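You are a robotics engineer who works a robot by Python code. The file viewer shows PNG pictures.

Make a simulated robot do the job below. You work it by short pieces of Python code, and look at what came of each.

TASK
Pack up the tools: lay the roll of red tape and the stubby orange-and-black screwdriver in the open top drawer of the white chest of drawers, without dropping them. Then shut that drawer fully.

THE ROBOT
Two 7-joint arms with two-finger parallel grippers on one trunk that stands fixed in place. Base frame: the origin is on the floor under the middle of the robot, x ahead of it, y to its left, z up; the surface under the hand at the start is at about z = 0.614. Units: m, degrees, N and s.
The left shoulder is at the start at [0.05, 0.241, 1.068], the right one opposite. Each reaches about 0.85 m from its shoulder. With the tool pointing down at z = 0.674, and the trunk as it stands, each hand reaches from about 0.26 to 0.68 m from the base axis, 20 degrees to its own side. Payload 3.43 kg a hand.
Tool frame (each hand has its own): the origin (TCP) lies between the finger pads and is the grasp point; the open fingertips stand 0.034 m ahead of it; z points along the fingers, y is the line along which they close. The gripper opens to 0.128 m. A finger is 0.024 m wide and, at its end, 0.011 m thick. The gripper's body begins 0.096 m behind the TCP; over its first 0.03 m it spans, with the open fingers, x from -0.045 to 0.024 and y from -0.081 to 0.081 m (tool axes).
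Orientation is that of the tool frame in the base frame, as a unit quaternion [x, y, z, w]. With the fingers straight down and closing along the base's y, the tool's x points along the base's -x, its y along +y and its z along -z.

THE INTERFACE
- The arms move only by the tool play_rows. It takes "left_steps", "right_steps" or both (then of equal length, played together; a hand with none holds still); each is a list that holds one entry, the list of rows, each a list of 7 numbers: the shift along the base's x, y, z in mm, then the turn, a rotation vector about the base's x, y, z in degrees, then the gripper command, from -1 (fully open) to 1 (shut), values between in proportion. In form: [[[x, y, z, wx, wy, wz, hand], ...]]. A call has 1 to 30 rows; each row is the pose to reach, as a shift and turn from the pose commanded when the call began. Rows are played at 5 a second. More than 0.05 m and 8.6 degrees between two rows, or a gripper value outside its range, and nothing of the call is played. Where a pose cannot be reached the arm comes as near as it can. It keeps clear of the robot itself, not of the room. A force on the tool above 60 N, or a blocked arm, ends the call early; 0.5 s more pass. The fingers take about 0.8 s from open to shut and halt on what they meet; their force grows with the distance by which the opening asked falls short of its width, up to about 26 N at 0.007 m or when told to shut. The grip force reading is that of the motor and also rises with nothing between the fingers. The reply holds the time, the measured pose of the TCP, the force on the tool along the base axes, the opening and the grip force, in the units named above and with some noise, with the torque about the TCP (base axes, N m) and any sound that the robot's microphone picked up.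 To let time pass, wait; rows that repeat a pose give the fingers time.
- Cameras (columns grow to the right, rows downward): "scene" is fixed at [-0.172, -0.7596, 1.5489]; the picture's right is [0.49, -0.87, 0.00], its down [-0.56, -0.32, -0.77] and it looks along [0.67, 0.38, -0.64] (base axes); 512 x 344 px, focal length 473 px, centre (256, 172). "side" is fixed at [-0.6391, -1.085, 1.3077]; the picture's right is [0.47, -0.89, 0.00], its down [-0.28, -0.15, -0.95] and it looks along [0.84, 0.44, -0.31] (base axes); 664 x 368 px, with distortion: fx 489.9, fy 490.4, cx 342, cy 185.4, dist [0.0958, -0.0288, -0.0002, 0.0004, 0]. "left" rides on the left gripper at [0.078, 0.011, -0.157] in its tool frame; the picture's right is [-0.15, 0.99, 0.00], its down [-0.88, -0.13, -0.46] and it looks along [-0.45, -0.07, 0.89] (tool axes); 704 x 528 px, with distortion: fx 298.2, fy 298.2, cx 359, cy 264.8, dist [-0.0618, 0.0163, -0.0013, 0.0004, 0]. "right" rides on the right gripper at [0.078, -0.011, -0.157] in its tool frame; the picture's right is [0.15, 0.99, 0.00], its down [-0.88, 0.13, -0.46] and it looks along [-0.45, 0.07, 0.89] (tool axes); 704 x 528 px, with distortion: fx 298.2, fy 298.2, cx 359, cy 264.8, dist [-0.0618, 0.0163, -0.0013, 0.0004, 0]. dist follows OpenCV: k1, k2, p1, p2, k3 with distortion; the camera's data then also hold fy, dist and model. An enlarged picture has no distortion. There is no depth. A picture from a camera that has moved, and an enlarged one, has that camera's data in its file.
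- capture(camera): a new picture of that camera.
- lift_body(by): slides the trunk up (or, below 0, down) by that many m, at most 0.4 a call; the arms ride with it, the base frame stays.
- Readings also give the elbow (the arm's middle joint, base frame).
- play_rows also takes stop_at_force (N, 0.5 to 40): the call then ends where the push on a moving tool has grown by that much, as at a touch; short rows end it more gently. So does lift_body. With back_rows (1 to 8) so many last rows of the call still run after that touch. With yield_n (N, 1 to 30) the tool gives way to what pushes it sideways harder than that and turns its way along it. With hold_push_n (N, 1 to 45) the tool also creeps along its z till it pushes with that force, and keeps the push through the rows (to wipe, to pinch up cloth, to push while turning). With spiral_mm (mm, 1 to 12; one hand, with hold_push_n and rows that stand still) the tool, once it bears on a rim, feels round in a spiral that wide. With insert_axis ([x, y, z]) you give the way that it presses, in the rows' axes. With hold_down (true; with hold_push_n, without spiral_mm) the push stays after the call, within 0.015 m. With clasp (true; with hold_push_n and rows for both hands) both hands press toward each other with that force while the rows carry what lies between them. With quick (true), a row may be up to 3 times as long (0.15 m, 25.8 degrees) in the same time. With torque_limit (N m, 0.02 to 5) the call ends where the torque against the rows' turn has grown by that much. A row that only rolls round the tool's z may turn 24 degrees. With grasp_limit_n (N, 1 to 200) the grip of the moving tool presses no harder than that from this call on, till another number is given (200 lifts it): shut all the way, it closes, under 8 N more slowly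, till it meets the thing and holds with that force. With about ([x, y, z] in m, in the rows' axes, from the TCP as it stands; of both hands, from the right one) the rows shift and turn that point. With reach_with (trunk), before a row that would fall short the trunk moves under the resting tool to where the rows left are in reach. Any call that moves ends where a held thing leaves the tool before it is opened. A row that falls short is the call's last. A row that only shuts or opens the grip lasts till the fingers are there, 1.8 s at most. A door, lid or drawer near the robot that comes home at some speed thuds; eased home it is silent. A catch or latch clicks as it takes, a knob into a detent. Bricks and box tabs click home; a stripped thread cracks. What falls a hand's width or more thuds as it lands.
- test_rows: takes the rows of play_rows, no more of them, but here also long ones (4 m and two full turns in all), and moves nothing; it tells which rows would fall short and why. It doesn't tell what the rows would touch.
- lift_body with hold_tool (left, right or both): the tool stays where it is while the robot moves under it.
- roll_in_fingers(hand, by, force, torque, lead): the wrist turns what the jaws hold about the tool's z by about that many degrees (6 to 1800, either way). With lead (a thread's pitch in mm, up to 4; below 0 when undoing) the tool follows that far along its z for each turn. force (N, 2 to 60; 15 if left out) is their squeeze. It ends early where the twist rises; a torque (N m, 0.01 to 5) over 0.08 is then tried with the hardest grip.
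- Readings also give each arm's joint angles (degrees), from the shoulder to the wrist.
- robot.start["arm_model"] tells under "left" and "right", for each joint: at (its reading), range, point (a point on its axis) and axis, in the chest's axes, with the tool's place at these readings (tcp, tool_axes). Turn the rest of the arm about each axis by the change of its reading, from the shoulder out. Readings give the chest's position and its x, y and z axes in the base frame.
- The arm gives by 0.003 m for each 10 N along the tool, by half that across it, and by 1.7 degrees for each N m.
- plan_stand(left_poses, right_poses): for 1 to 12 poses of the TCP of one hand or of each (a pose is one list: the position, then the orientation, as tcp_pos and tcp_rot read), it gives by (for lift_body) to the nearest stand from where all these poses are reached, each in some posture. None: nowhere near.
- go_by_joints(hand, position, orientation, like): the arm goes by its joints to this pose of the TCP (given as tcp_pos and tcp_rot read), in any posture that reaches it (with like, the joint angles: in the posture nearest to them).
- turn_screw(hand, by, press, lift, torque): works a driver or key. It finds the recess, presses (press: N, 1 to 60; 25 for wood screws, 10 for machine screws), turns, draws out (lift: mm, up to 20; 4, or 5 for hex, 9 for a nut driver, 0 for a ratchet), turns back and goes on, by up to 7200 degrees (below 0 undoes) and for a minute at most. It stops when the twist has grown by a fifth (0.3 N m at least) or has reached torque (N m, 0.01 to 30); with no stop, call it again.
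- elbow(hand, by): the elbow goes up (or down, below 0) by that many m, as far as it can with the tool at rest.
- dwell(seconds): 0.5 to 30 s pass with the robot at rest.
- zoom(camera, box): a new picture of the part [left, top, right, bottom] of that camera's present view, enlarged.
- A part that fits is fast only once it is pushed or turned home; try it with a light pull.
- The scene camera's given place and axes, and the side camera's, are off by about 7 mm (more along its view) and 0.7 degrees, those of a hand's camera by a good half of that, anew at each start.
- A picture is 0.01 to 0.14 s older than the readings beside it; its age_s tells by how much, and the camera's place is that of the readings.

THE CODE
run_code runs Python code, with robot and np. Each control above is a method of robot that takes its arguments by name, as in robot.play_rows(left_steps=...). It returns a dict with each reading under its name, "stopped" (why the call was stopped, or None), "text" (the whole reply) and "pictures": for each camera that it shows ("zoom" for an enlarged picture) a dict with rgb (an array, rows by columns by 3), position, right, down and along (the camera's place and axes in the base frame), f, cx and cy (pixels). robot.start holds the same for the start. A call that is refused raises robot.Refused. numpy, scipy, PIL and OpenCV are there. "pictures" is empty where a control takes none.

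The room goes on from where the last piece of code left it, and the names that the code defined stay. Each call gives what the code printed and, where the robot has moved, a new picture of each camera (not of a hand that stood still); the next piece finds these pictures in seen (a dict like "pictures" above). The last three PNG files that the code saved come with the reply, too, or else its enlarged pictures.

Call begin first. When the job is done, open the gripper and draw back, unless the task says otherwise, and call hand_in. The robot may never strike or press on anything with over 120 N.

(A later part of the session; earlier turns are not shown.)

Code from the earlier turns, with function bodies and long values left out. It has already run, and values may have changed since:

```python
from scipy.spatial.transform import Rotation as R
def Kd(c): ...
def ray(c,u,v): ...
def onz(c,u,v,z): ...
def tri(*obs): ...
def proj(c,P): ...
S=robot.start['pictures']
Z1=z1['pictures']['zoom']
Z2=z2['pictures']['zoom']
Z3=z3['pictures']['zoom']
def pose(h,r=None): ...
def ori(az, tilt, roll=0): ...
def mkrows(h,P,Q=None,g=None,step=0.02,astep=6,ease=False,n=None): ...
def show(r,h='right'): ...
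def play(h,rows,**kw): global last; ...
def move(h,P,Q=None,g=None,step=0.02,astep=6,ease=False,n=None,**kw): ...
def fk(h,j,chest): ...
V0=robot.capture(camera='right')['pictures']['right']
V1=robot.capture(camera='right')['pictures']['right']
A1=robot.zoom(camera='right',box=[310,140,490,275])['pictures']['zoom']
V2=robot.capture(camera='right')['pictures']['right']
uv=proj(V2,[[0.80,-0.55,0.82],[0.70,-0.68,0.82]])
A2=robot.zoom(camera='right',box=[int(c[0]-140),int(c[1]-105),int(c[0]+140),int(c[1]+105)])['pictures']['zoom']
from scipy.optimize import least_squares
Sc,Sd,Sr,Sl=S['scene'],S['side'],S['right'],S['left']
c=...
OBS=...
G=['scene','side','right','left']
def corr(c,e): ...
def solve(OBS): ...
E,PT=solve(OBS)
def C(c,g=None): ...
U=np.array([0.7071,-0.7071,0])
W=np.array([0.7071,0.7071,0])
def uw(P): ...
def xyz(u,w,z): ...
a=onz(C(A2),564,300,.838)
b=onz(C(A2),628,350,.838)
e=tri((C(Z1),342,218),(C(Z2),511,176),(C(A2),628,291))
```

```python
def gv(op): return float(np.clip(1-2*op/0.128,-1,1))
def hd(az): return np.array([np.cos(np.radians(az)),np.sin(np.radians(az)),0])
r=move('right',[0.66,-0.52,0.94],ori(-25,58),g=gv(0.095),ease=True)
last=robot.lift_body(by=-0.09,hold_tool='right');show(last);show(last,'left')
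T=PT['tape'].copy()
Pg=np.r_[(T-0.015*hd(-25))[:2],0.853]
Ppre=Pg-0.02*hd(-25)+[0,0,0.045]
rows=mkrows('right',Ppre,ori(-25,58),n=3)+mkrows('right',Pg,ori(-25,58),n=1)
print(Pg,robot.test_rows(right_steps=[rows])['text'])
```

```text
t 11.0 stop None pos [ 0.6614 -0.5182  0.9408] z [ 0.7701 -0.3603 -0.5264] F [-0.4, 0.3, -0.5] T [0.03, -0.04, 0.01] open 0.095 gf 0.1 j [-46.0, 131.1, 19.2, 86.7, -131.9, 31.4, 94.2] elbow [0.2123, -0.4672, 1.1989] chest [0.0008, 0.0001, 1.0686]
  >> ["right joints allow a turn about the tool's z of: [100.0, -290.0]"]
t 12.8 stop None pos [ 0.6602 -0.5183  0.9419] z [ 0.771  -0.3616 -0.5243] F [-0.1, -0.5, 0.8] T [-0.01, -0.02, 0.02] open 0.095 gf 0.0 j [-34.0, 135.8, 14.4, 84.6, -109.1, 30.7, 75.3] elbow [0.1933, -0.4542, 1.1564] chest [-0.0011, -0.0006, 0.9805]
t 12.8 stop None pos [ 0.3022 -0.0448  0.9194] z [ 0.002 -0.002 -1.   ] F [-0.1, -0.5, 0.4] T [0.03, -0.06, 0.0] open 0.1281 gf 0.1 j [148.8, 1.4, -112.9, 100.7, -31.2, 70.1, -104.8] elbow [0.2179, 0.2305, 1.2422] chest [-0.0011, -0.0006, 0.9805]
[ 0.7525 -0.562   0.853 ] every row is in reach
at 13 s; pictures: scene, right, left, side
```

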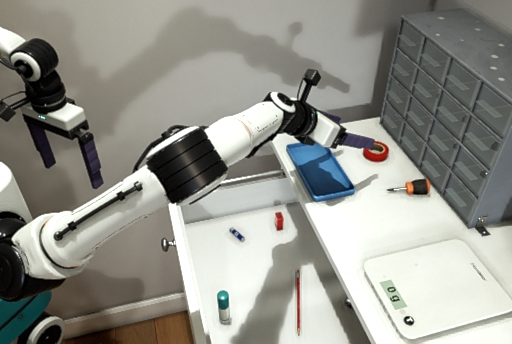

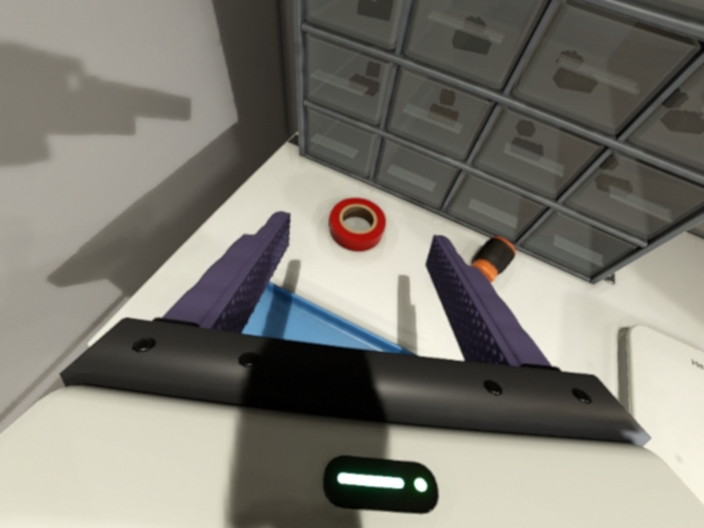

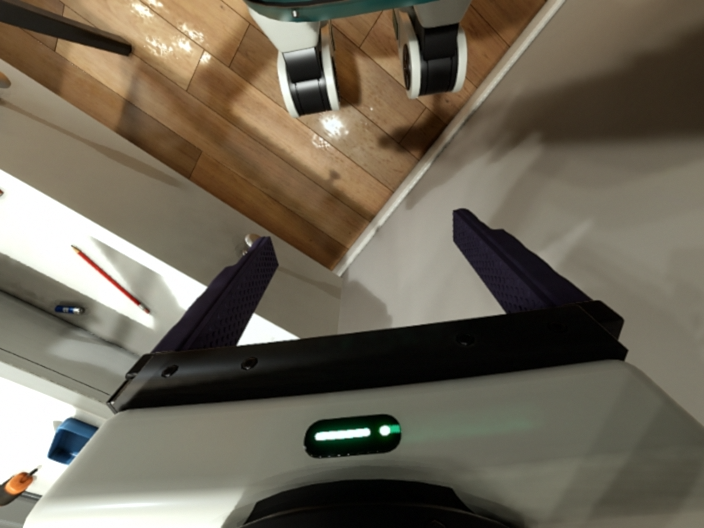

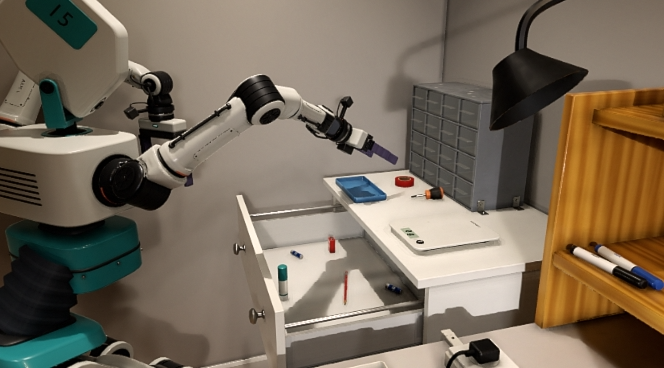

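```python
r=move('right',Ppre,ori(-25,58),step=0.012,ease=True,stop_at_force=8)
robot.dwell(seconds=0.5)
V3=robot.capture(camera='right')['pictures']['right']
A3=robot.zoom(camera='right',box=[260,150,460,300])['pictures']['zoom']
print(proj(C(A3),T))
zz=robot.zoom(camera='side',box=[320,120,460,220])
```

```text
t 17.2 stop None pos [ 0.736  -0.5522  0.8974] z [ 0.7691 -0.3537 -0.5323] F [0.3, 0.1, -0.4] T [0.01, 0.01, 0.03] open 0.095 gf 0.1 j [-57.0, 139.9, 25.8, 57.1, -90.8, 24.4, 54.6] elbow [0.2633, -0.4333, 1.0916] chest [-0.0006, -0.0004, 0.9765]
  >> ["right joints allow a turn about the tool's z of: [120.0, -220.0]"]
[[341.2599 386.6962]]
at 18 s; pictures: scene, right, side, 112_zoom.png, 113_zoom.png
```

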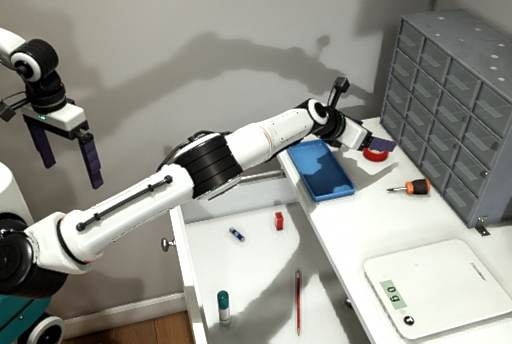

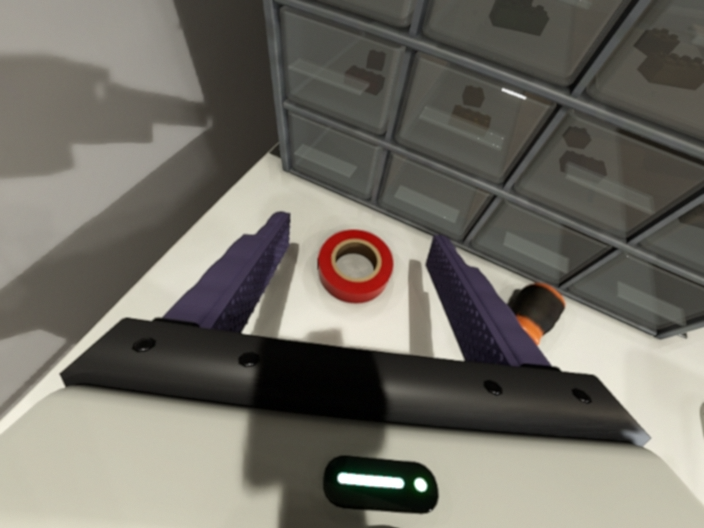

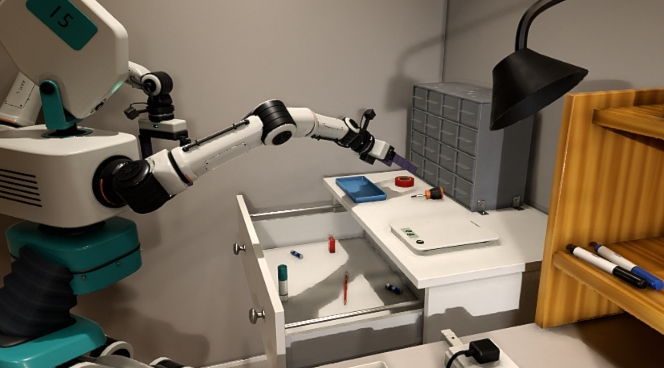

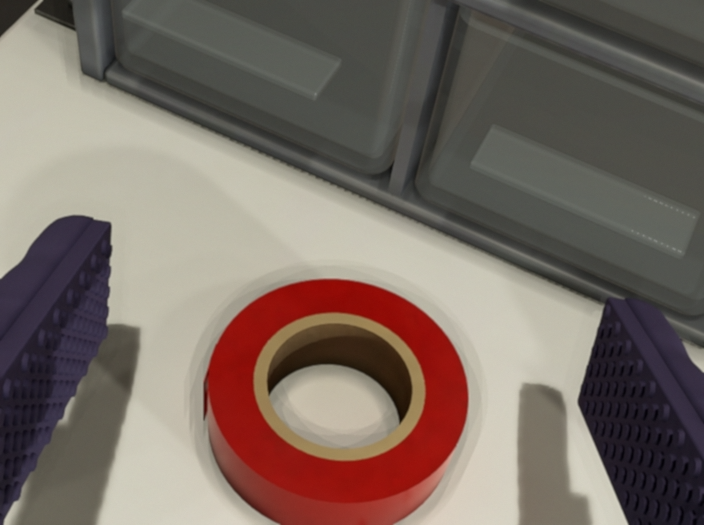

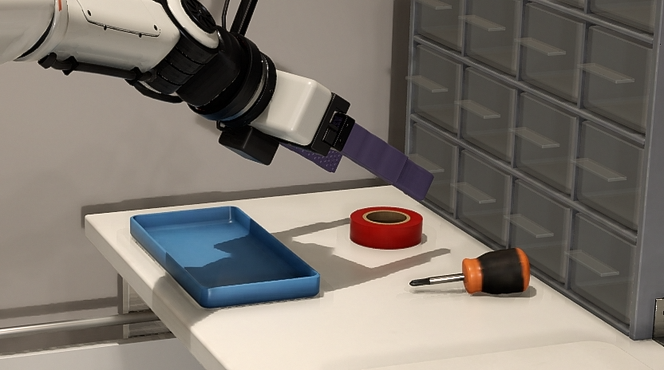

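```python
Zs=C(zz['pictures']['zoom'],'side')
p,q=pose('right')
def intool(c,u,v,y):
    o,d=ray(c,u,v);o=q.inv().apply(o-p);d=q.inv().apply(d);return o+d*(y-o[1])/d[1]
for nm,(u,v) in {'box low':(268,165),'box back':(218,142),'body low':(310,145),'tip low':(422,199),'tip up':(434,175)}.items():
    for y in (-0.02,0.02,0.058):
        t=intool(Zs,u,v,y);print(nm,y,t,uw(q.apply(t)+Pg))
```

```text
box low -0.02 [-0.0391 -0.02   -0.0712] [0.8465 0.1256 0.8579]
box low 0.02 [-0.0448  0.02   -0.109 ] [0.8274 0.0759 0.873 ]
box low 0.058 [-0.0502  0.058  -0.1448] [0.8093 0.0288 0.8873]
box back -0.02 [-0.0436 -0.02   -0.1315] [0.7964 0.1071 0.8862]
box back 0.02 [-0.0491  0.02   -0.1669] [0.7792 0.0581 0.9002]
box back 0.058 [-0.0543  0.058  -0.2007] [0.7629 0.0116 0.9135]
body low -0.02 [-0.0068 -0.02   -0.0375] [0.8894 0.1413 0.8673]
body low 0.02 [-0.0137  0.02   -0.0765] [0.8688 0.091  0.882 ]
body low 0.058 [-0.0202  0.058  -0.1135] [0.8492 0.0433 0.896 ]
tip low -0.02 [ 0.0045 -0.02    0.1163] [1.0172 0.1885 0.795 ]
tip low 0.02 [-0.0028  0.02    0.0716] [0.9919 0.1365 0.8124]
tip low 0.058 [-0.0097  0.058   0.0292] [0.9678 0.0871 0.8289]
tip up -0.02 [ 0.0285 -0.02    0.1173] [1.0301 0.1931 0.8148]
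tip up 0.02 [0.0204 0.02   0.0726] [1.0042 0.1409 0.8315]
tip up 0.058 [0.0126 0.058  0.0301] [0.9797 0.0914 0.8473]
at 18 s; pictures: none, as the robot has not moved
```

```python
r=move('right',Pg,ori(-25,58),step=0.005,ease=True,stop_at_force=4)
last=robot.dwell(seconds=0.5);show(last)
A4=robot.zoom(camera='right',box=[260,150,460,300])['pictures']['zoom']
zz=robot.zoom(camera='side',box=[350,140,450,210])
```

```text
t 21.2 stop None pos [ 0.752  -0.5639  0.8535] z [ 0.7721 -0.3579 -0.5251] F [0.3, -1.1, 0.7] T [0.03, 0.01, -0.01] open 0.095 gf 0.1 j [-66.5, 142.0, 27.2, 48.9, -88.5, 19.8, 53.4] elbow [0.2853, -0.4254, 1.0601] chest [-0.0006, -0.0004, 0.9765]
  >> ["right joints allow a turn about the tool's z of: [120.0, -220.0]"]
t 21.8 stop None pos [ 0.752  -0.5638  0.8532] z [ 0.7712 -0.3579 -0.5265] F [-0.6, -0.1, 0.4] T [0.01, 0.02, 0.0] open 0.095 gf 0.1 j [-66.5, 142.0, 27.2, 48.9, -88.5, 19.8, 53.4] elbow [0.2858, -0.4241, 1.0594] chest [-0.0006, -0.0004, 0.9765]
at 22 s; pictures: scene, right, side, 117_zoom.png, 118_zoom.png
```

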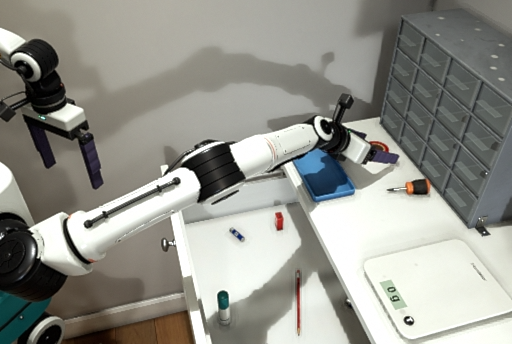

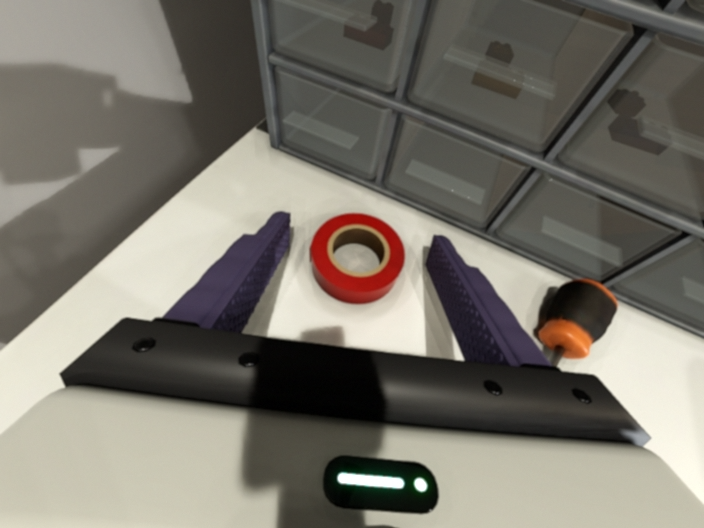

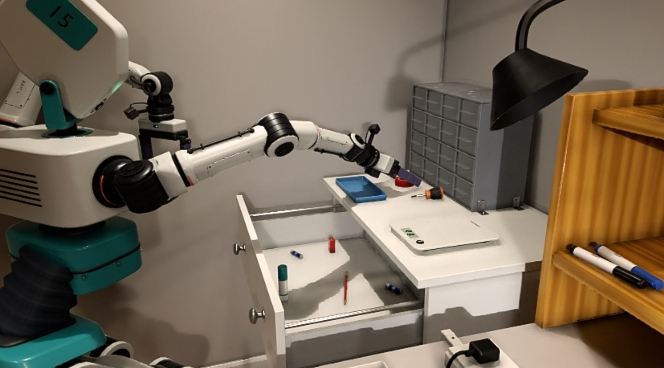

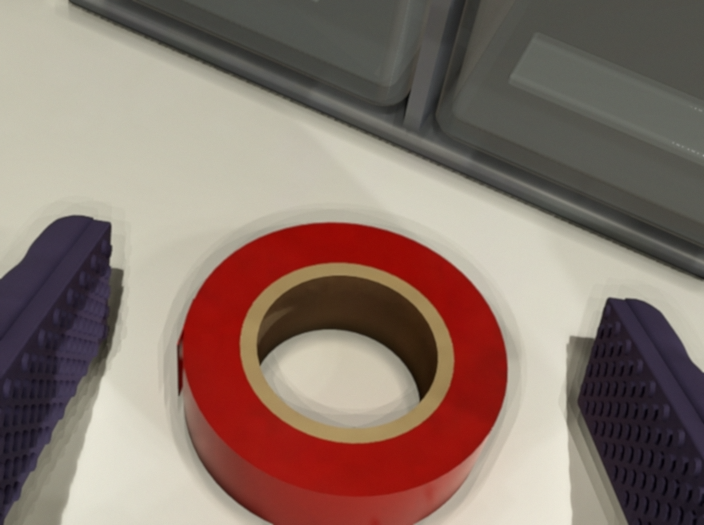

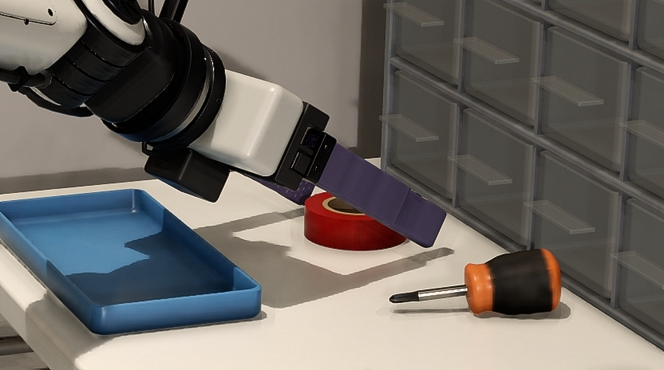

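```python
r=play('right',[[0,0,0,0,0,0,gv(0.07)],[0,0,0,0,0,0,1],[0,0,0,0,0,0,1],[0,0,0,0,0,0,1]],grasp_limit_n=20)
last=robot.dwell(seconds=0.5);show(last)
Pgrasp,Qgrasp=pose('right')
if 0.05<last['right_opening']<0.065:
    r=move('right',Pgrasp+[0,0,0.025]-0.005*hd(-25),step=0.005,ease=True)
A4=robot.zoom(camera='right',box=[260,170,460,320])['pictures']['zoom']
zz=robot.zoom(camera='side',box=[350,140,450,210])
```

```text
t 23.9 stop None pos [ 0.7521 -0.5637  0.8533] z [ 0.7721 -0.3579 -0.5251] F [-0.6, 0.7, -0.3] T [0.01, 0.02, 0.02] open 0.0607 gf 17.8 j [-66.5, 142.0, 27.2, 48.9, -88.5, 19.8, 53.5] elbow [0.2841, -0.4256, 1.0595] chest [-0.0006, -0.0004, 0.9765]
  >> ["right joints allow a turn about the tool's z of: [120.0, -220.0]"]
t 24.5 stop None pos [ 0.7521 -0.5637  0.8533] z [ 0.7721 -0.3579 -0.5251] F [-0.2, 0.6, 0.2] T [0.02, 0.01, -0.02] open 0.0607 gf 17.5 j [-66.5, 142.1, 27.2, 48.9, -88.5, 19.8, 53.5] elbow [0.2841, -0.4256, 1.0595] chest [-0.0006, -0.0004, 0.9765]
t 26.4 stop None pos [ 0.7473 -0.5612  0.8778] z [ 0.7712 -0.3579 -0.5265] F [-0.2, -0.3, -0.2] T [-0.01, 0.01, 0.01] open 0.0607 gf 18.2 j [-62.5, 141.3, 27.0, 51.3, -87.7, 22.1, 51.6] elbow [0.2768, -0.429, 1.0759] chest [-0.0006, -0.0004, 0.9765]
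  >> ["right joints allow a turn about the tool's z of: [120.0, -220.0]"]
at 26 s; pictures: scene, right, side, 123_zoom.png, 124_zoom.png
```

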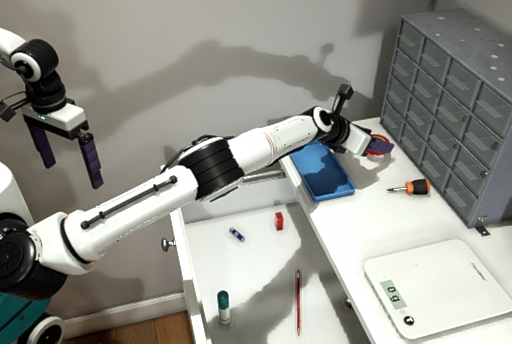

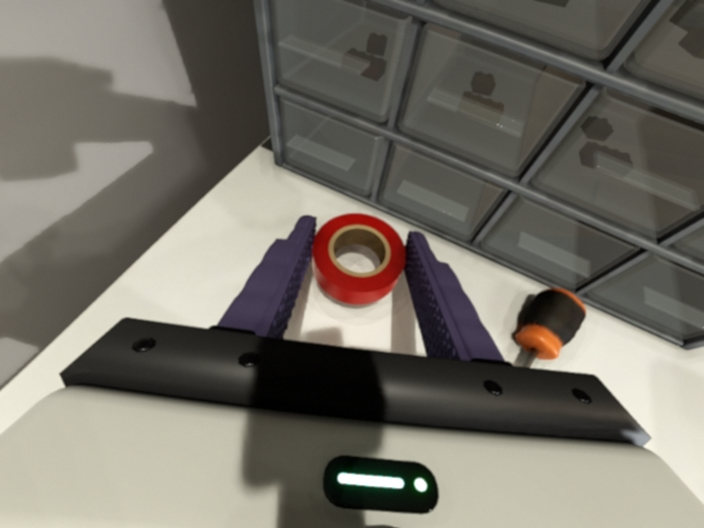

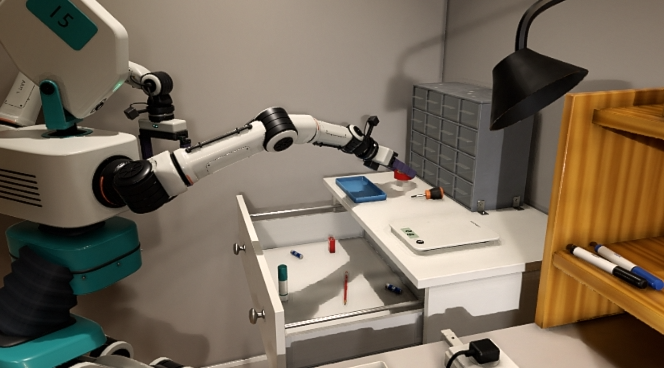

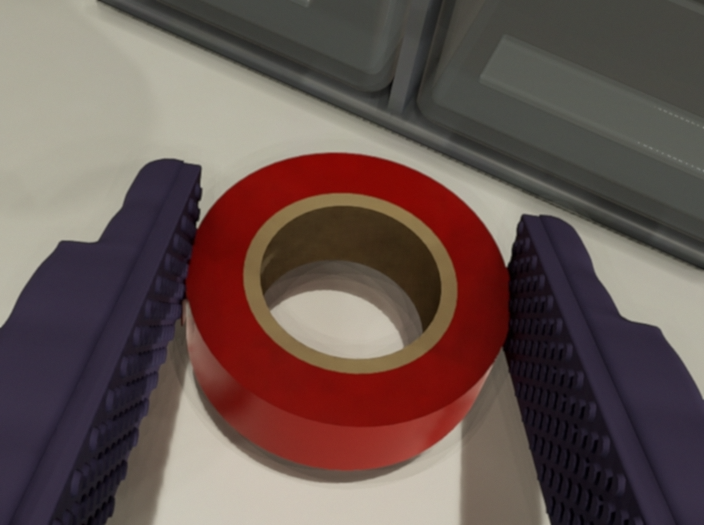

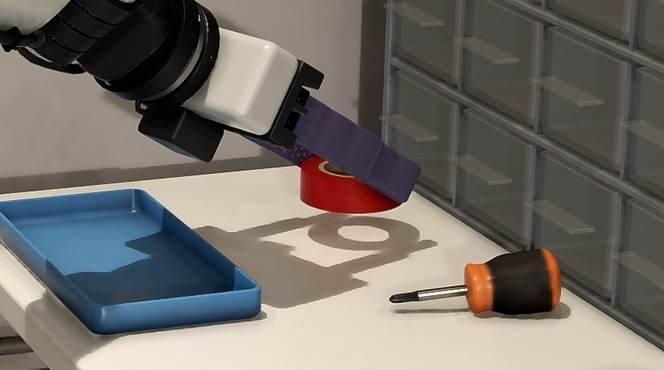

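```python
Qs=R.from_euler('z',-20,degrees=True)*Qgrasp
Pset=xyz(0.775-0.015,-0.07,Pgrasp[2])
p,q=pose('right')
r=move('right',p+[0,0,0.035]-0.025*hd(-25),step=0.01,ease=True)
rows=mkrows('right',Pset+[0,0,0.06],Qs,step=0.015,ease=True)
t=robot.test_rows(right_steps=[rows])['text'];print(t)
if t.startswith('every'):
    r=play('right',rows)
    r=move('right',Pset+[0,0,0.012],Qs,step=0.01,ease=True)
zz=robot.zoom(camera='side',box=[320,150,450,240])
```

```text
t 28.1 stop None pos [ 0.7236 -0.5497  0.9144] z [ 0.7712 -0.3579 -0.5265] F [-0.1, -0.5, 0.2] T [0.0, 0.0, 0.03] open 0.0607 gf 17.4 j [-52.1, 139.5, 22.4, 61.8, -93.0, 24.8, 57.8] elbow [0.2525, -0.4377, 1.1113] chest [-0.0007, -0.0004, 0.9765]
  >> ["right joints allow a turn about the tool's z of: [110.0, -230.0]"]
every row is in reach
t 33.1 stop None pos [ 0.4895 -0.5877  0.9128] z [ 0.6042 -0.5958 -0.5292] F [0.6, 0.5, -0.2] T [0.04, 0.04, 0.01] open 0.0607 gf 17.5 j [2.2, 115.5, -8.6, 114.0, -130.1, 59.6, 89.7] elbow [0.0666, -0.5213, 1.1095] chest [-0.0006, -0.0004, 0.9769]
  >> ["right joints allow a turn about the tool's z of: [130.0, -290.0]"]
t 35.1 stop None pos [ 0.4879 -0.5862  0.864 ] z [ 0.6009 -0.607  -0.5201] F [0.2, 0.7, -0.2] T [-0.03, 0.0, -0.01] open 0.0607 gf 17.3 j [-3.1, 110.6, -9.1, 115.6, -140.1, 61.1, 96.3] elbow [0.0762, -0.5312, 1.0842] chest [0.0008, -0.0002, 0.9794]
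  >> ["right joints allow a turn about the tool's z of: [90.0, -310.0]"]
at 35 s; pictures: scene, right, side, 130_zoom.png
```

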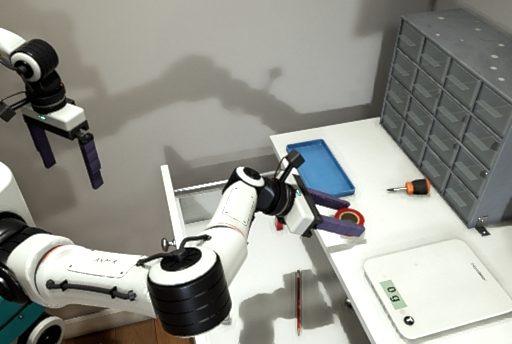

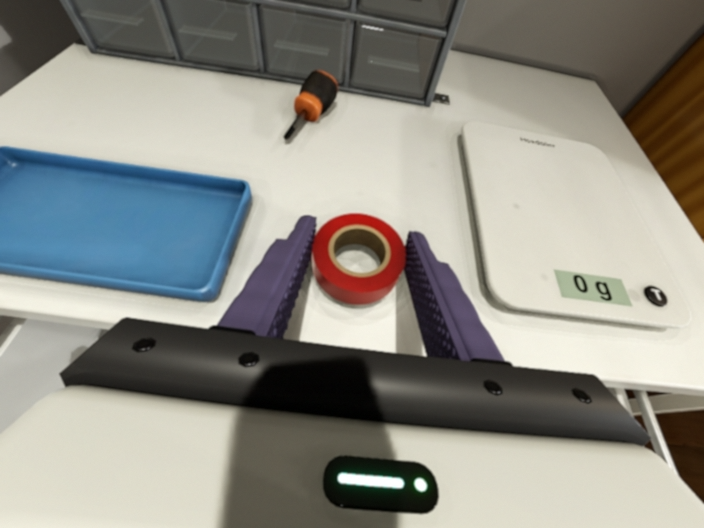

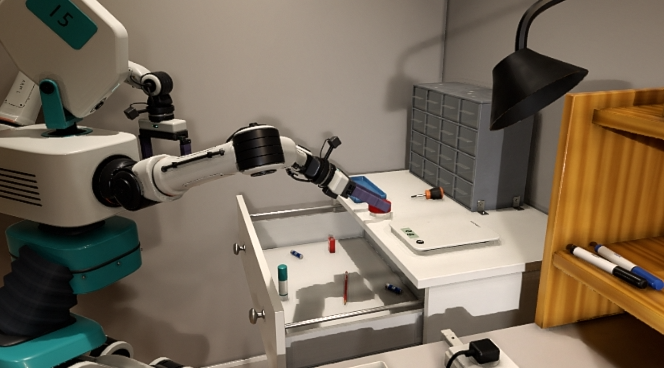

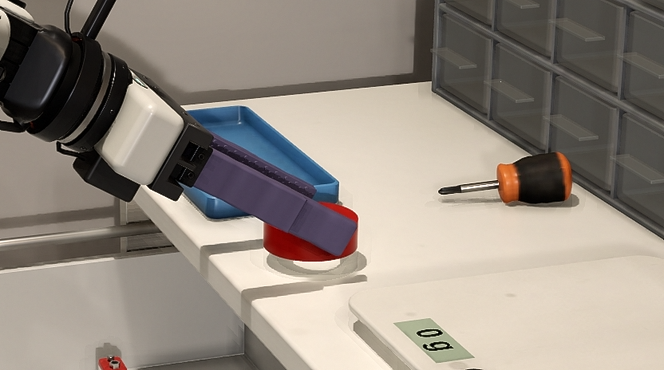

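```python
r=move('right',Pset+[0,0,-0.003],Qs,n=12,stop_at_force=2.5)
last=robot.dwell(seconds=0.5);show(last)
zz=robot.zoom(camera='side',box=[340,170,420,230])
```

```text
t 38.1 stop stopped in row 12 (right hand): the force on the tool changed by as much as was asked; the commanded pose now lies on the row's line, as far along as the tool got pos [ 0.4861 -0.586   0.8536] z [ 0.6019 -0.5987 -0.5285] F [1.0, 0.3, 0.4] T [-0.04, -0.04, 0.01] open 0.0607 gf 17.3 j [-3.5, 110.0, -10.4, 115.6, -141.4, 60.0, 97.2] elbow [0.0733, -0.5331, 1.0809] chest [0.0008, -0.0002, 0.9799]
  >> ["right joints allow a turn about the tool's z of: [90.0, -310.0]", "stopped in row 12 (right hand): the force on the tool changed by as much as was asked; the commanded pose now lies on the row's line, as far along as the tool got"]
t 38.6 stop None pos [ 0.4861 -0.5861  0.8536] z [ 0.6019 -0.5987 -0.5285] F [-0.4, 0.1, 0.5] T [0.01, -0.01, 0.0] open 0.0607 gf 17.5 j [-3.6, 110.0, -10.4, 115.6, -141.4, 60.0, 97.1] elbow [0.0733, -0.5331, 1.0809] chest [0.0008, -0.0002, 0.9799]
at 39 s; pictures: scene, right, side, 134_zoom.png
```

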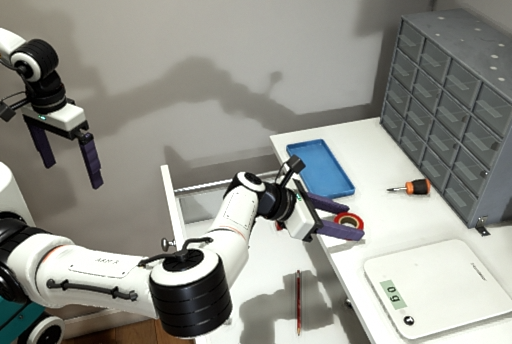

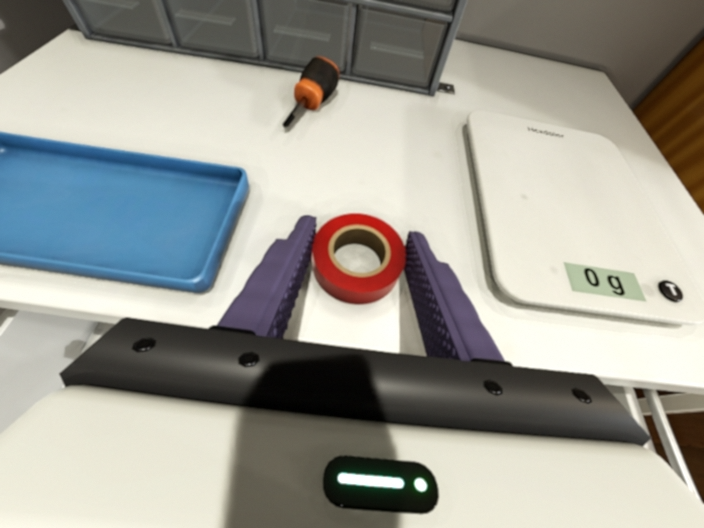

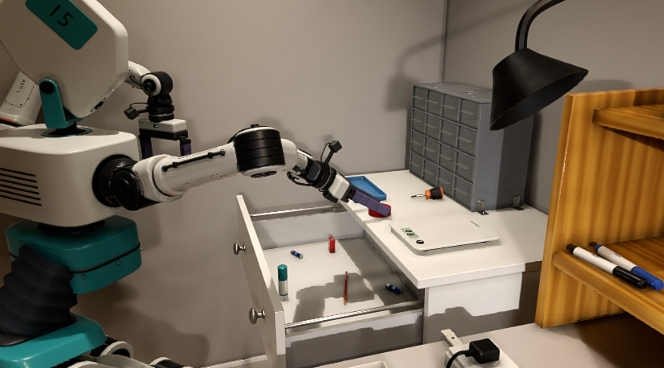

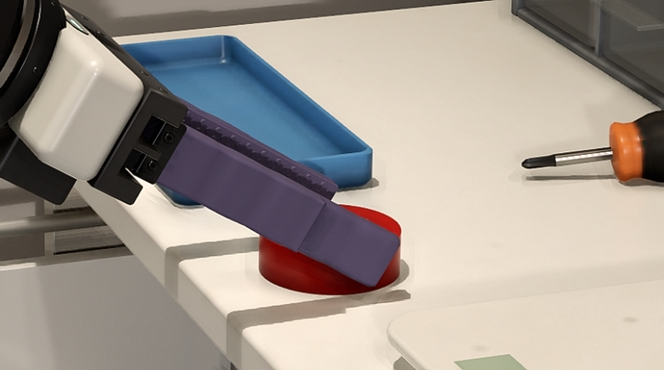

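```python
r=play('right',[[0,0,0,0,0,0,gv(0.09)]]*3)
p,q=pose('right')
r=move('right',p+[0,0,0.05],step=0.01,ease=True)
T2=xyz(0.774,-0.070,0.8424)
Q10=ori(-45,10)
P2=np.r_[(T2-0.004*U)[:2],0.8605]
rows=mkrows('right',P2+[0,0,0.045]-0.008*U,Q10,astep=4,ease=True)
t=robot.test_rows(right_steps=[rows])['text'];print(t)
if t.startswith('every'):
    r=play('right',rows)
last=robot.dwell(seconds=0.5);show(last)
A5=robot.zoom(camera='right',box=[260,130,460,280])['pictures']['zoom'];print(proj(C(A5),T2))
```

```text
t 39.7 stop None pos [ 0.4861 -0.5861  0.8536] z [ 0.6019 -0.5987 -0.5285] F [-0.8, -0.1, -0.4] T [-0.01, 0.01, 0.01] open 0.0896 gf 0.1 j [-3.5, 110.0, -10.4, 115.6, -141.4, 60.0, 97.1] elbow [0.0733, -0.5331, 1.0809] chest [0.0008, -0.0002, 0.9799]
  >> ["right joints allow a turn about the tool's z of: [90.0, -310.0]"]
t 41.6 stop None pos [ 0.4887 -0.5875  0.9045] z [ 0.6016 -0.5981 -0.5295] F [0.2, 0.0, 0.0] T [0.0, -0.05, 0.01] open 0.0896 gf 0.1 j [1.2, 115.1, -9.0, 114.4, -131.8, 59.4, 91.4] elbow [0.0676, -0.5223, 1.1093] chest [0.0009, -0.0001, 0.9796]
  >> ["right joints allow a turn about the tool's z of: [130.0, -290.0]"]
every row is in reach
t 45.8 stop None pos [ 0.4883 -0.5874  0.9044] z [ 0.1241 -0.1223 -0.9847] F [0.8, 0.6, -0.6] T [0.04, -0.04, 0.01] open 0.0896 gf 0.0 j [-32.0, 126.8, 19.1, 62.9, -60.3, 80.7, 34.4] elbow [0.1689, -0.4856, 1.1349] chest [0.0007, -0.0002, 0.9792]
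  >> ["right joints allow a turn about the tool's z of: [150.0, -210.0]"]
t 46.3 stop None pos [ 0.4882 -0.5877  0.9042] z [ 0.1251 -0.1249 -0.9842] F [0.2, -1.1, 0.0] T [0.02, 0.01, 0.0] open 0.0896 gf 0.1 j [-32.0, 126.8, 19.1, 63.0, -60.4, 80.6, 34.5] elbow [0.1689, -0.4856, 1.1349] chest [0.0008, -0.0002, 0.9792]
[[350.3142 323.242 ]]
at 46 s; pictures: scene, right, side, 141_zoom.png
```

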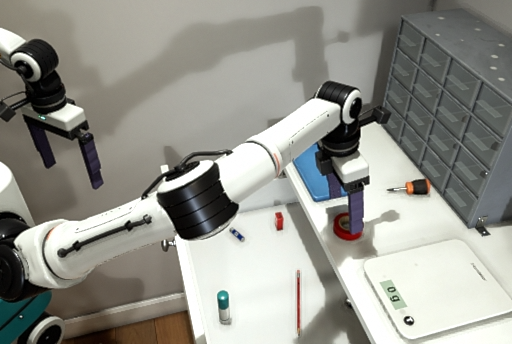

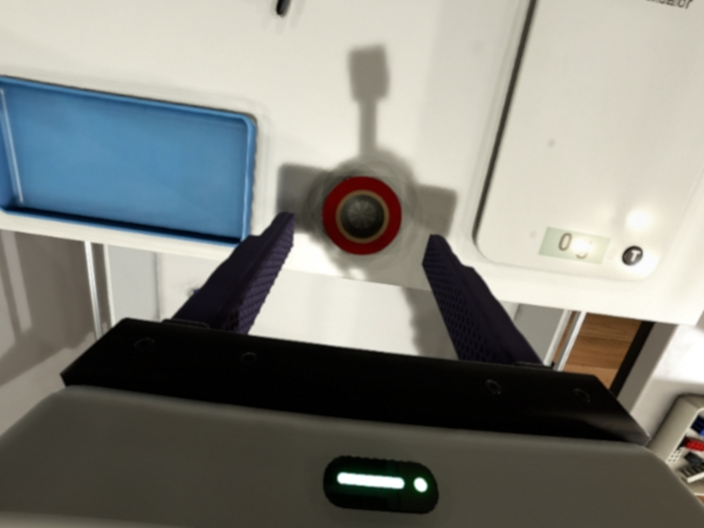

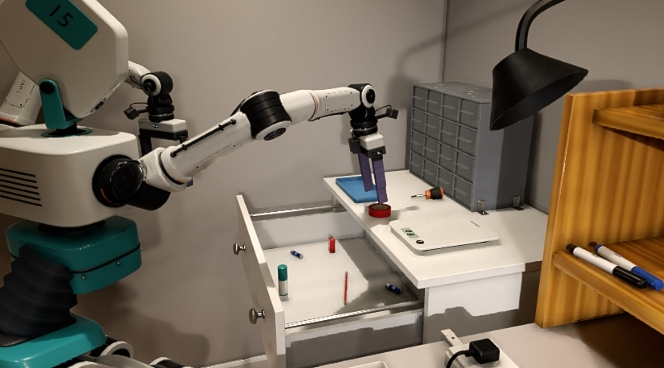

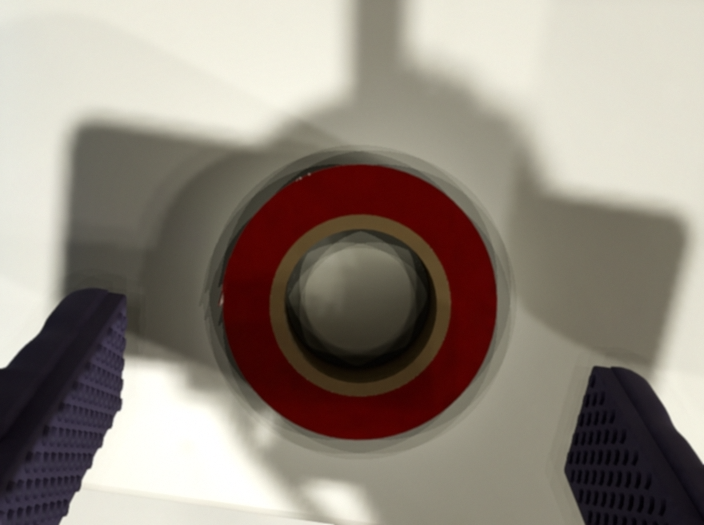

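```python
T2=onz(C(A5),360,305,0.8424);print(uw(T2))
P2=np.r_[(T2-0.0045*U)[:2],0.8605]
r=move('right',P2,Q10,step=0.005,ease=True,stop_at_force=4)
if not r['stopped']:
    r=play('right',[[0,0,0,0,0,0,gv(0.07)],[0,0,0,0,0,0,1],[0,0,0,0,0,0,1],[0,0,0,0,0,0,1]],grasp_limit_n=20)
    last=robot.dwell(seconds=0.5);show(last)
    Pgrasp,Qgrasp=pose('right')
    if 0.05<last['right_opening']<0.065:
        r=move('right',Pgrasp+[0,0,0.035],step=0.007,ease=True)
zz=robot.zoom(camera='side',box=[340,160,430,230])
for nm,o in {'sharp':[(Sr,346,260),(V0,321,19),(Sc,279,215),(Z3,334,129)],'eraser':[(Sr,230,44),(V0,498,192),(Sl,34,171)],'batt2':[(Z3,451,223),(Sl,101,286)]}.items():
    t=tri(*[(C(c),u,v) for c,u,v in o]);print(nm,t,uw(t[0]))
print('floor front corners',uw(onz(C(V0),238,131,.614)),uw(onz(C(V0),481,249,.614)))
```

```text
[ 0.7784 -0.0715  0.8424]
t 49.6 stop None pos [ 0.4968 -0.5989  0.8615] z [ 0.1251 -0.1249 -0.9842] F [-0.7, 0.0, -0.2] T [0.0, 0.0, -0.01] open 0.0896 gf 0.0 j [-37.6, 125.6, 19.0, 62.2, -60.0, 75.3, 33.6] elbow [0.1768, -0.4886, 1.1138] chest [0.0008, -0.0002, 0.9792]
  >> ["right joints allow a turn about the tool's z of: [150.0, -210.0]"]
t 51.6 stop None pos [ 0.4965 -0.5984  0.8619] z [ 0.1198 -0.1215 -0.9853] F [-0.3, 0.5, 0.8] T [0.01, -0.04, -0.01] open 0.0602 gf 18.5 j [-37.7, 125.7, 19.0, 61.9, -59.7, 75.5, 33.9] elbow [0.1783, -0.4905, 1.1114] chest [0.0008, -0.0002, 0.9792]
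  >> ["right joints allow a turn about the tool's z of: [150.0, -210.0]"]
t 52.1 stop None pos [ 0.4965 -0.5984  0.8619] z [ 0.1198 -0.1215 -0.9853] F [-0.4, -0.6, -1.1] T [0.0, 0.0, 0.03] open 0.0602 gf 18.0 j [-37.7, 125.7, 19.0, 61.9, -59.7, 75.5, 33.9] elbow [0.1783, -0.4905, 1.1114] chest [0.0008, -0.0002, 0.9792]
t 54.1 stop None pos [ 0.4968 -0.5985  0.8947] z [ 0.1198 -0.1215 -0.9853] F [0.3, 0.1, -0.2] T [0.01, -0.01, -0.01] open 0.0602 gf 18.1 j [-36.3, 127.9, 19.6, 58.1, -58.2, 79.8, 31.9] elbow [0.1806, -0.4813, 1.1258] chest [0.0008, -0.0002, 0.9792]
  >> ["right joints allow a turn about the tool's z of: [150.0, -200.0]"]
sharp (array([ 0.601 , -0.3918,  0.6635]), [0.0047, 0.0017, 0.0029, 0.0015]) [0.702  0.1479 0.6635]
eraser (array([ 0.2154, -0.6613,  0.6188]), [0.0011, 0.001, 0.0004]) [ 0.6199 -0.3153  0.6188]
batt2 (array([ 0.4676, -0.6593,  0.6261]), [0.0004, 0.0004]) [ 0.7968 -0.1356  0.6261]
floor front corners [0.4618 0.2296 0.614 ] [ 0.4915 -0.3723  0.614 ]
at 54 s; pictures: scene, right, side, 147_zoom.png
```

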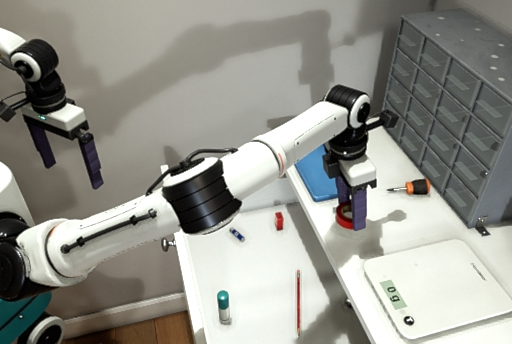

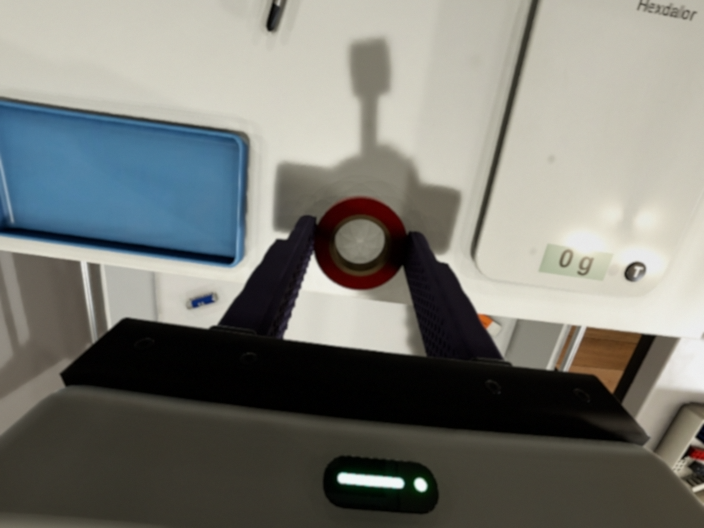

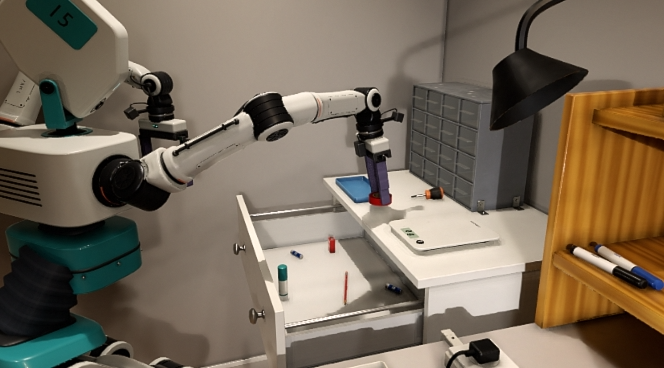

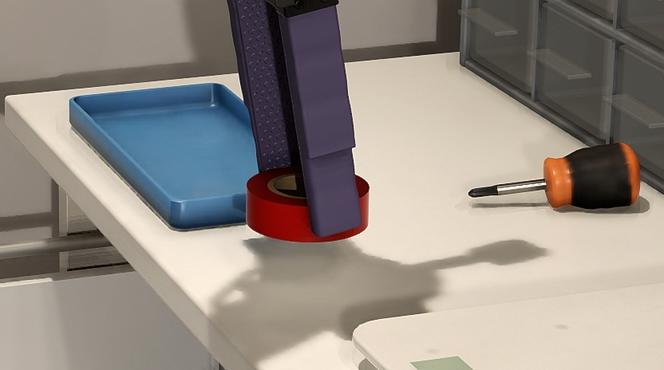

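```python
Pd=xyz(0.595,0.035,0.614+(Pgrasp[2]-0.8225))
rows=mkrows('right',np.r_[Pd[:2],0.895],Qgrasp,step=0.015,ease=True)
r=play('right',rows)
rows=mkrows('right',np.r_[Pd[:2],0.77],Qgrasp,step=0.015,ease=True)
print(robot.test_rows(right_steps=[rows+mkrows('right',Pd,Qgrasp,n=1)])['text'])
r=play('right',rows,stop_at_force=6)
```

```text
t 58.8 stop None pos [ 0.4452 -0.3964  0.8958] z [ 0.1198 -0.1215 -0.9853] F [-0.1, -0.1, -0.2] T [-0.01, -0.01, -0.01] open 0.0602 gf 18.5 j [-18.7, 132.7, 19.3, 101.7, -60.7, 74.7, 69.7] elbow [0.1372, -0.4653, 1.1775] chest [0.0008, -0.0002, 0.9799]
  >> ["right joints allow a turn about the tool's z of: [110.0, -250.0]"]
every row is in reach
t 64.4 stop None pos [ 0.445  -0.3952  0.7695] z [ 0.1198 -0.1215 -0.9853] F [-0.3, -0.3, -0.9] T [-0.01, -0.01, -0.03] open 0.0602 gf 18.4 j [-31.3, 131.5, 13.8, 108.7, -71.7, 56.6, 78.5] elbow [0.1726, -0.469, 1.1464] chest [0.0008, -0.0002, 0.9798]
  >> ["right joints allow a turn about the tool's z of: [100.0, -250.0]"]
at 64 s; pictures: scene, right, side
```

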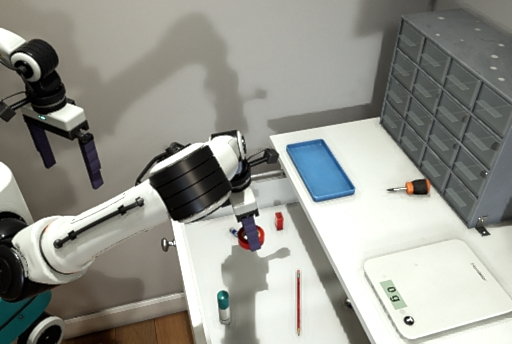

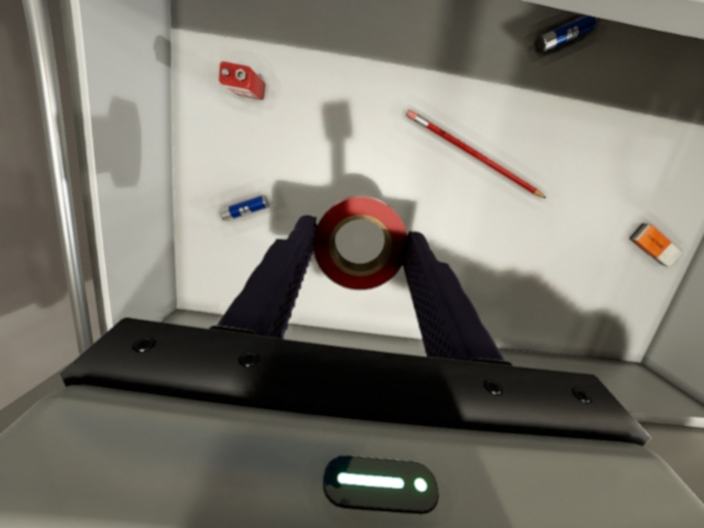

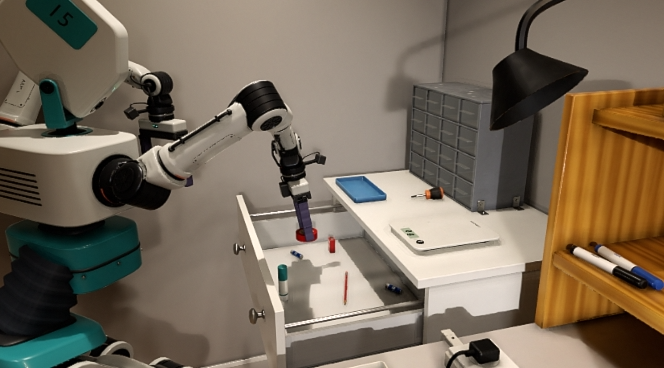

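```python
r=move('right',Pd+[0,0,0.015],Qgrasp,step=0.01,ease=True,stop_at_force=5)
if not r['stopped']:
    r=move('right',Pd+[0,0,-0.007],Qgrasp,n=20,stop_at_force=2.5)
last=robot.dwell(seconds=0.5);show(last);print(Pd)
zz=robot.zoom(camera='side',box=[250,200,380,310])
```

```text
t 69.1 stop None pos [ 0.4469 -0.3964  0.6697] z [ 0.1198 -0.1215 -0.9853] F [0.0, -0.5, 0.0] T [-0.03, -0.02, 0.02] open 0.0602 gf 18.3 j [-47.8, 133.2, 13.8, 106.6, -81.8, 43.3, 86.7] elbow [0.2206, -0.461, 1.1094] chest [0.0005, 0.0, 0.98]
  >> ["right joints allow a turn about the tool's z of: [90.0, -260.0]"]
t 72.4 stop stopped in row 14 (right hand): the force on the tool changed by as much as was asked; the commanded pose now lies on the row's line, as far along as the tool got pos [ 0.445  -0.3958  0.6542] z [ 0.1198 -0.1215 -0.9853] F [-0.6, 1.0, 0.4] T [0.02, -0.01, 0.0] open 0.0602 gf 18.0 j [-50.3, 133.7, 13.7, 106.1, -83.3, 41.4, 88.2] elbow [0.2311, -0.4603, 1.1033] chest [0.0004, 0.0, 0.98]
  >> ["right joints allow a turn about the tool's z of: [90.0, -260.0]", "stopped in row 14 (right hand): the force on the tool changed by as much as was asked; the commanded pose now lies on the row's line, as far along as the tool got"]
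t 72.9 stop None pos [ 0.445  -0.3959  0.6542] z [ 0.1198 -0.1215 -0.9853] F [-0.7, 0.7, 0.6] T [0.01, 0.01, 0.0] open 0.0602 gf 17.7 j [-50.3, 133.7, 13.7, 106.1, -83.3, 41.4, 88.2] elbow [0.2311, -0.4603, 1.1033] chest [0.0004, 0.0, 0.98]
[ 0.4455 -0.396   0.6534]
at 73 s; pictures: scene, right, side, 156_zoom.png
```

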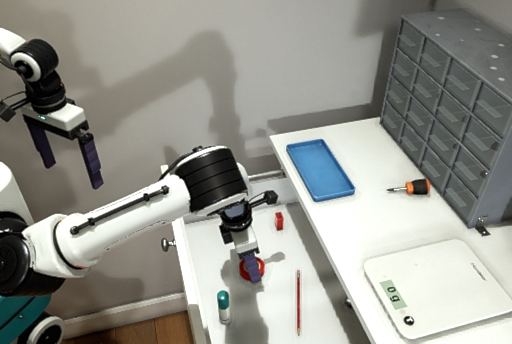

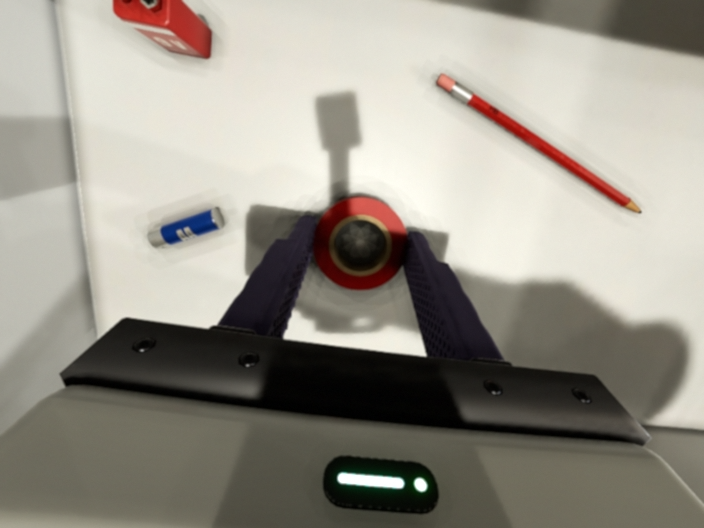

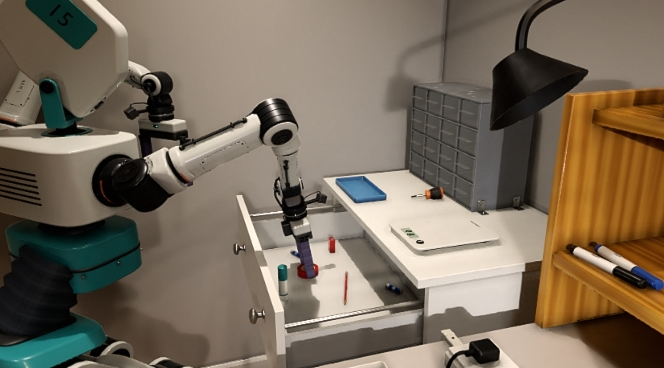

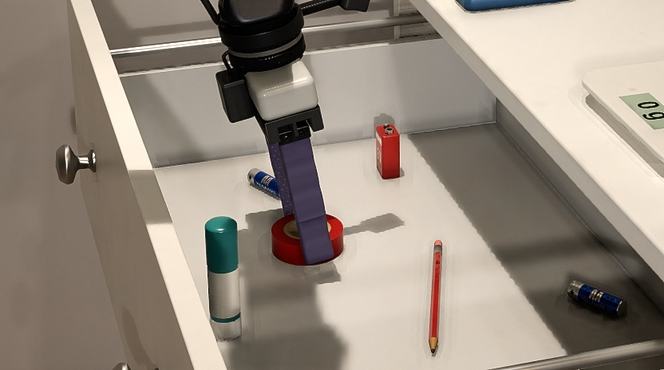

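```python
r=play('right',[[0,0,0,0,0,0,gv(0.085)]]*3)
p,q=pose('right')
r=move('right',p+[0,0,0.04],step=0.01,ease=True)
r=move('right',np.r_[p[:2],0.92],step=0.02,ease=True)
Vd=robot.capture(camera='right')['pictures']['right']
rows=mkrows('right',[0.61,-0.60,0.915],ori(-55,62),g=gv(0.07),step=0.018,astep=4,ease=True)
t=robot.test_rows(right_steps=[rows])['text'];print(t)
if t.startswith('every'): r=play('right',rows)
last=robot.dwell(seconds=0.5)
B1=robot.zoom(camera='right',box=[270,130,450,265])['pictures']['zoom']
print(proj(C(B1),[PT['sdtip'],PT['sdneck']]))
```

```text
t 73.8 stop None pos [ 0.4451 -0.3959  0.6542] z [ 0.1198 -0.1215 -0.9853] F [1.3, 0.2, 0.8] T [0.01, -0.01, 0.01] open 0.0845 gf 0.1 j [-50.3, 133.7, 13.7, 106.1, -83.3, 41.4, 88.2] elbow [0.2311, -0.4603, 1.1033] chest [0.0004, 0.0, 0.98]
  >> ["right joints allow a turn about the tool's z of: [90.0, -260.0]"]
t 75.5 stop None pos [ 0.4465 -0.3954  0.6971] z [ 0.1206 -0.1196 -0.9855] F [0.4, -0.6, -0.8] T [-0.06, 0.02, -0.02] open 0.0845 gf 0.0 j [-43.1, 132.4, 13.6, 107.7, -79.1, 46.7, 84.3] elbow [0.2089, -0.4653, 1.1197] chest [0.0004, 0.0, 0.98]
  >> ["right joints allow a turn about the tool's z of: [90.0, -250.0]"]
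t 79.3 stop None pos [ 0.4451 -0.3979  0.9197] z [ 0.1198 -0.1215 -0.9853] F [-0.4, -1.2, 0.0] T [0.01, 0.02, 0.03] open 0.0845 gf 0.1 j [-16.7, 133.6, 20.0, 99.8, -58.6, 77.8, 68.0] elbow [0.1307, -0.4592, 1.1831] chest [0.0002, 0.0003, 0.9785]
  >> ["right joints allow a turn about the tool's z of: [110.0, -240.0]"]
every row is in reach
t 84.1 stop None pos [ 0.6099 -0.5978  0.9146] z [ 0.5121 -0.7201 -0.4683] F [-0.8, 0.1, 0.4] T [0.01, -0.02, 0.01] open 0.0708 gf 0.0 j [-40.7, 135.4, 16.9, 84.1, -121.7, 56.2, 101.8] elbow [0.2104, -0.4567, 1.1365] chest [0.0002, 0.0003, 0.9788]
  >> ["right joints allow a turn about the tool's z of: [80.0, -280.0]"]
[[276.375  533.8042]
 [311.6877 397.8185]]
at 85 s; pictures: scene, right, side, 165_zoom.png
```

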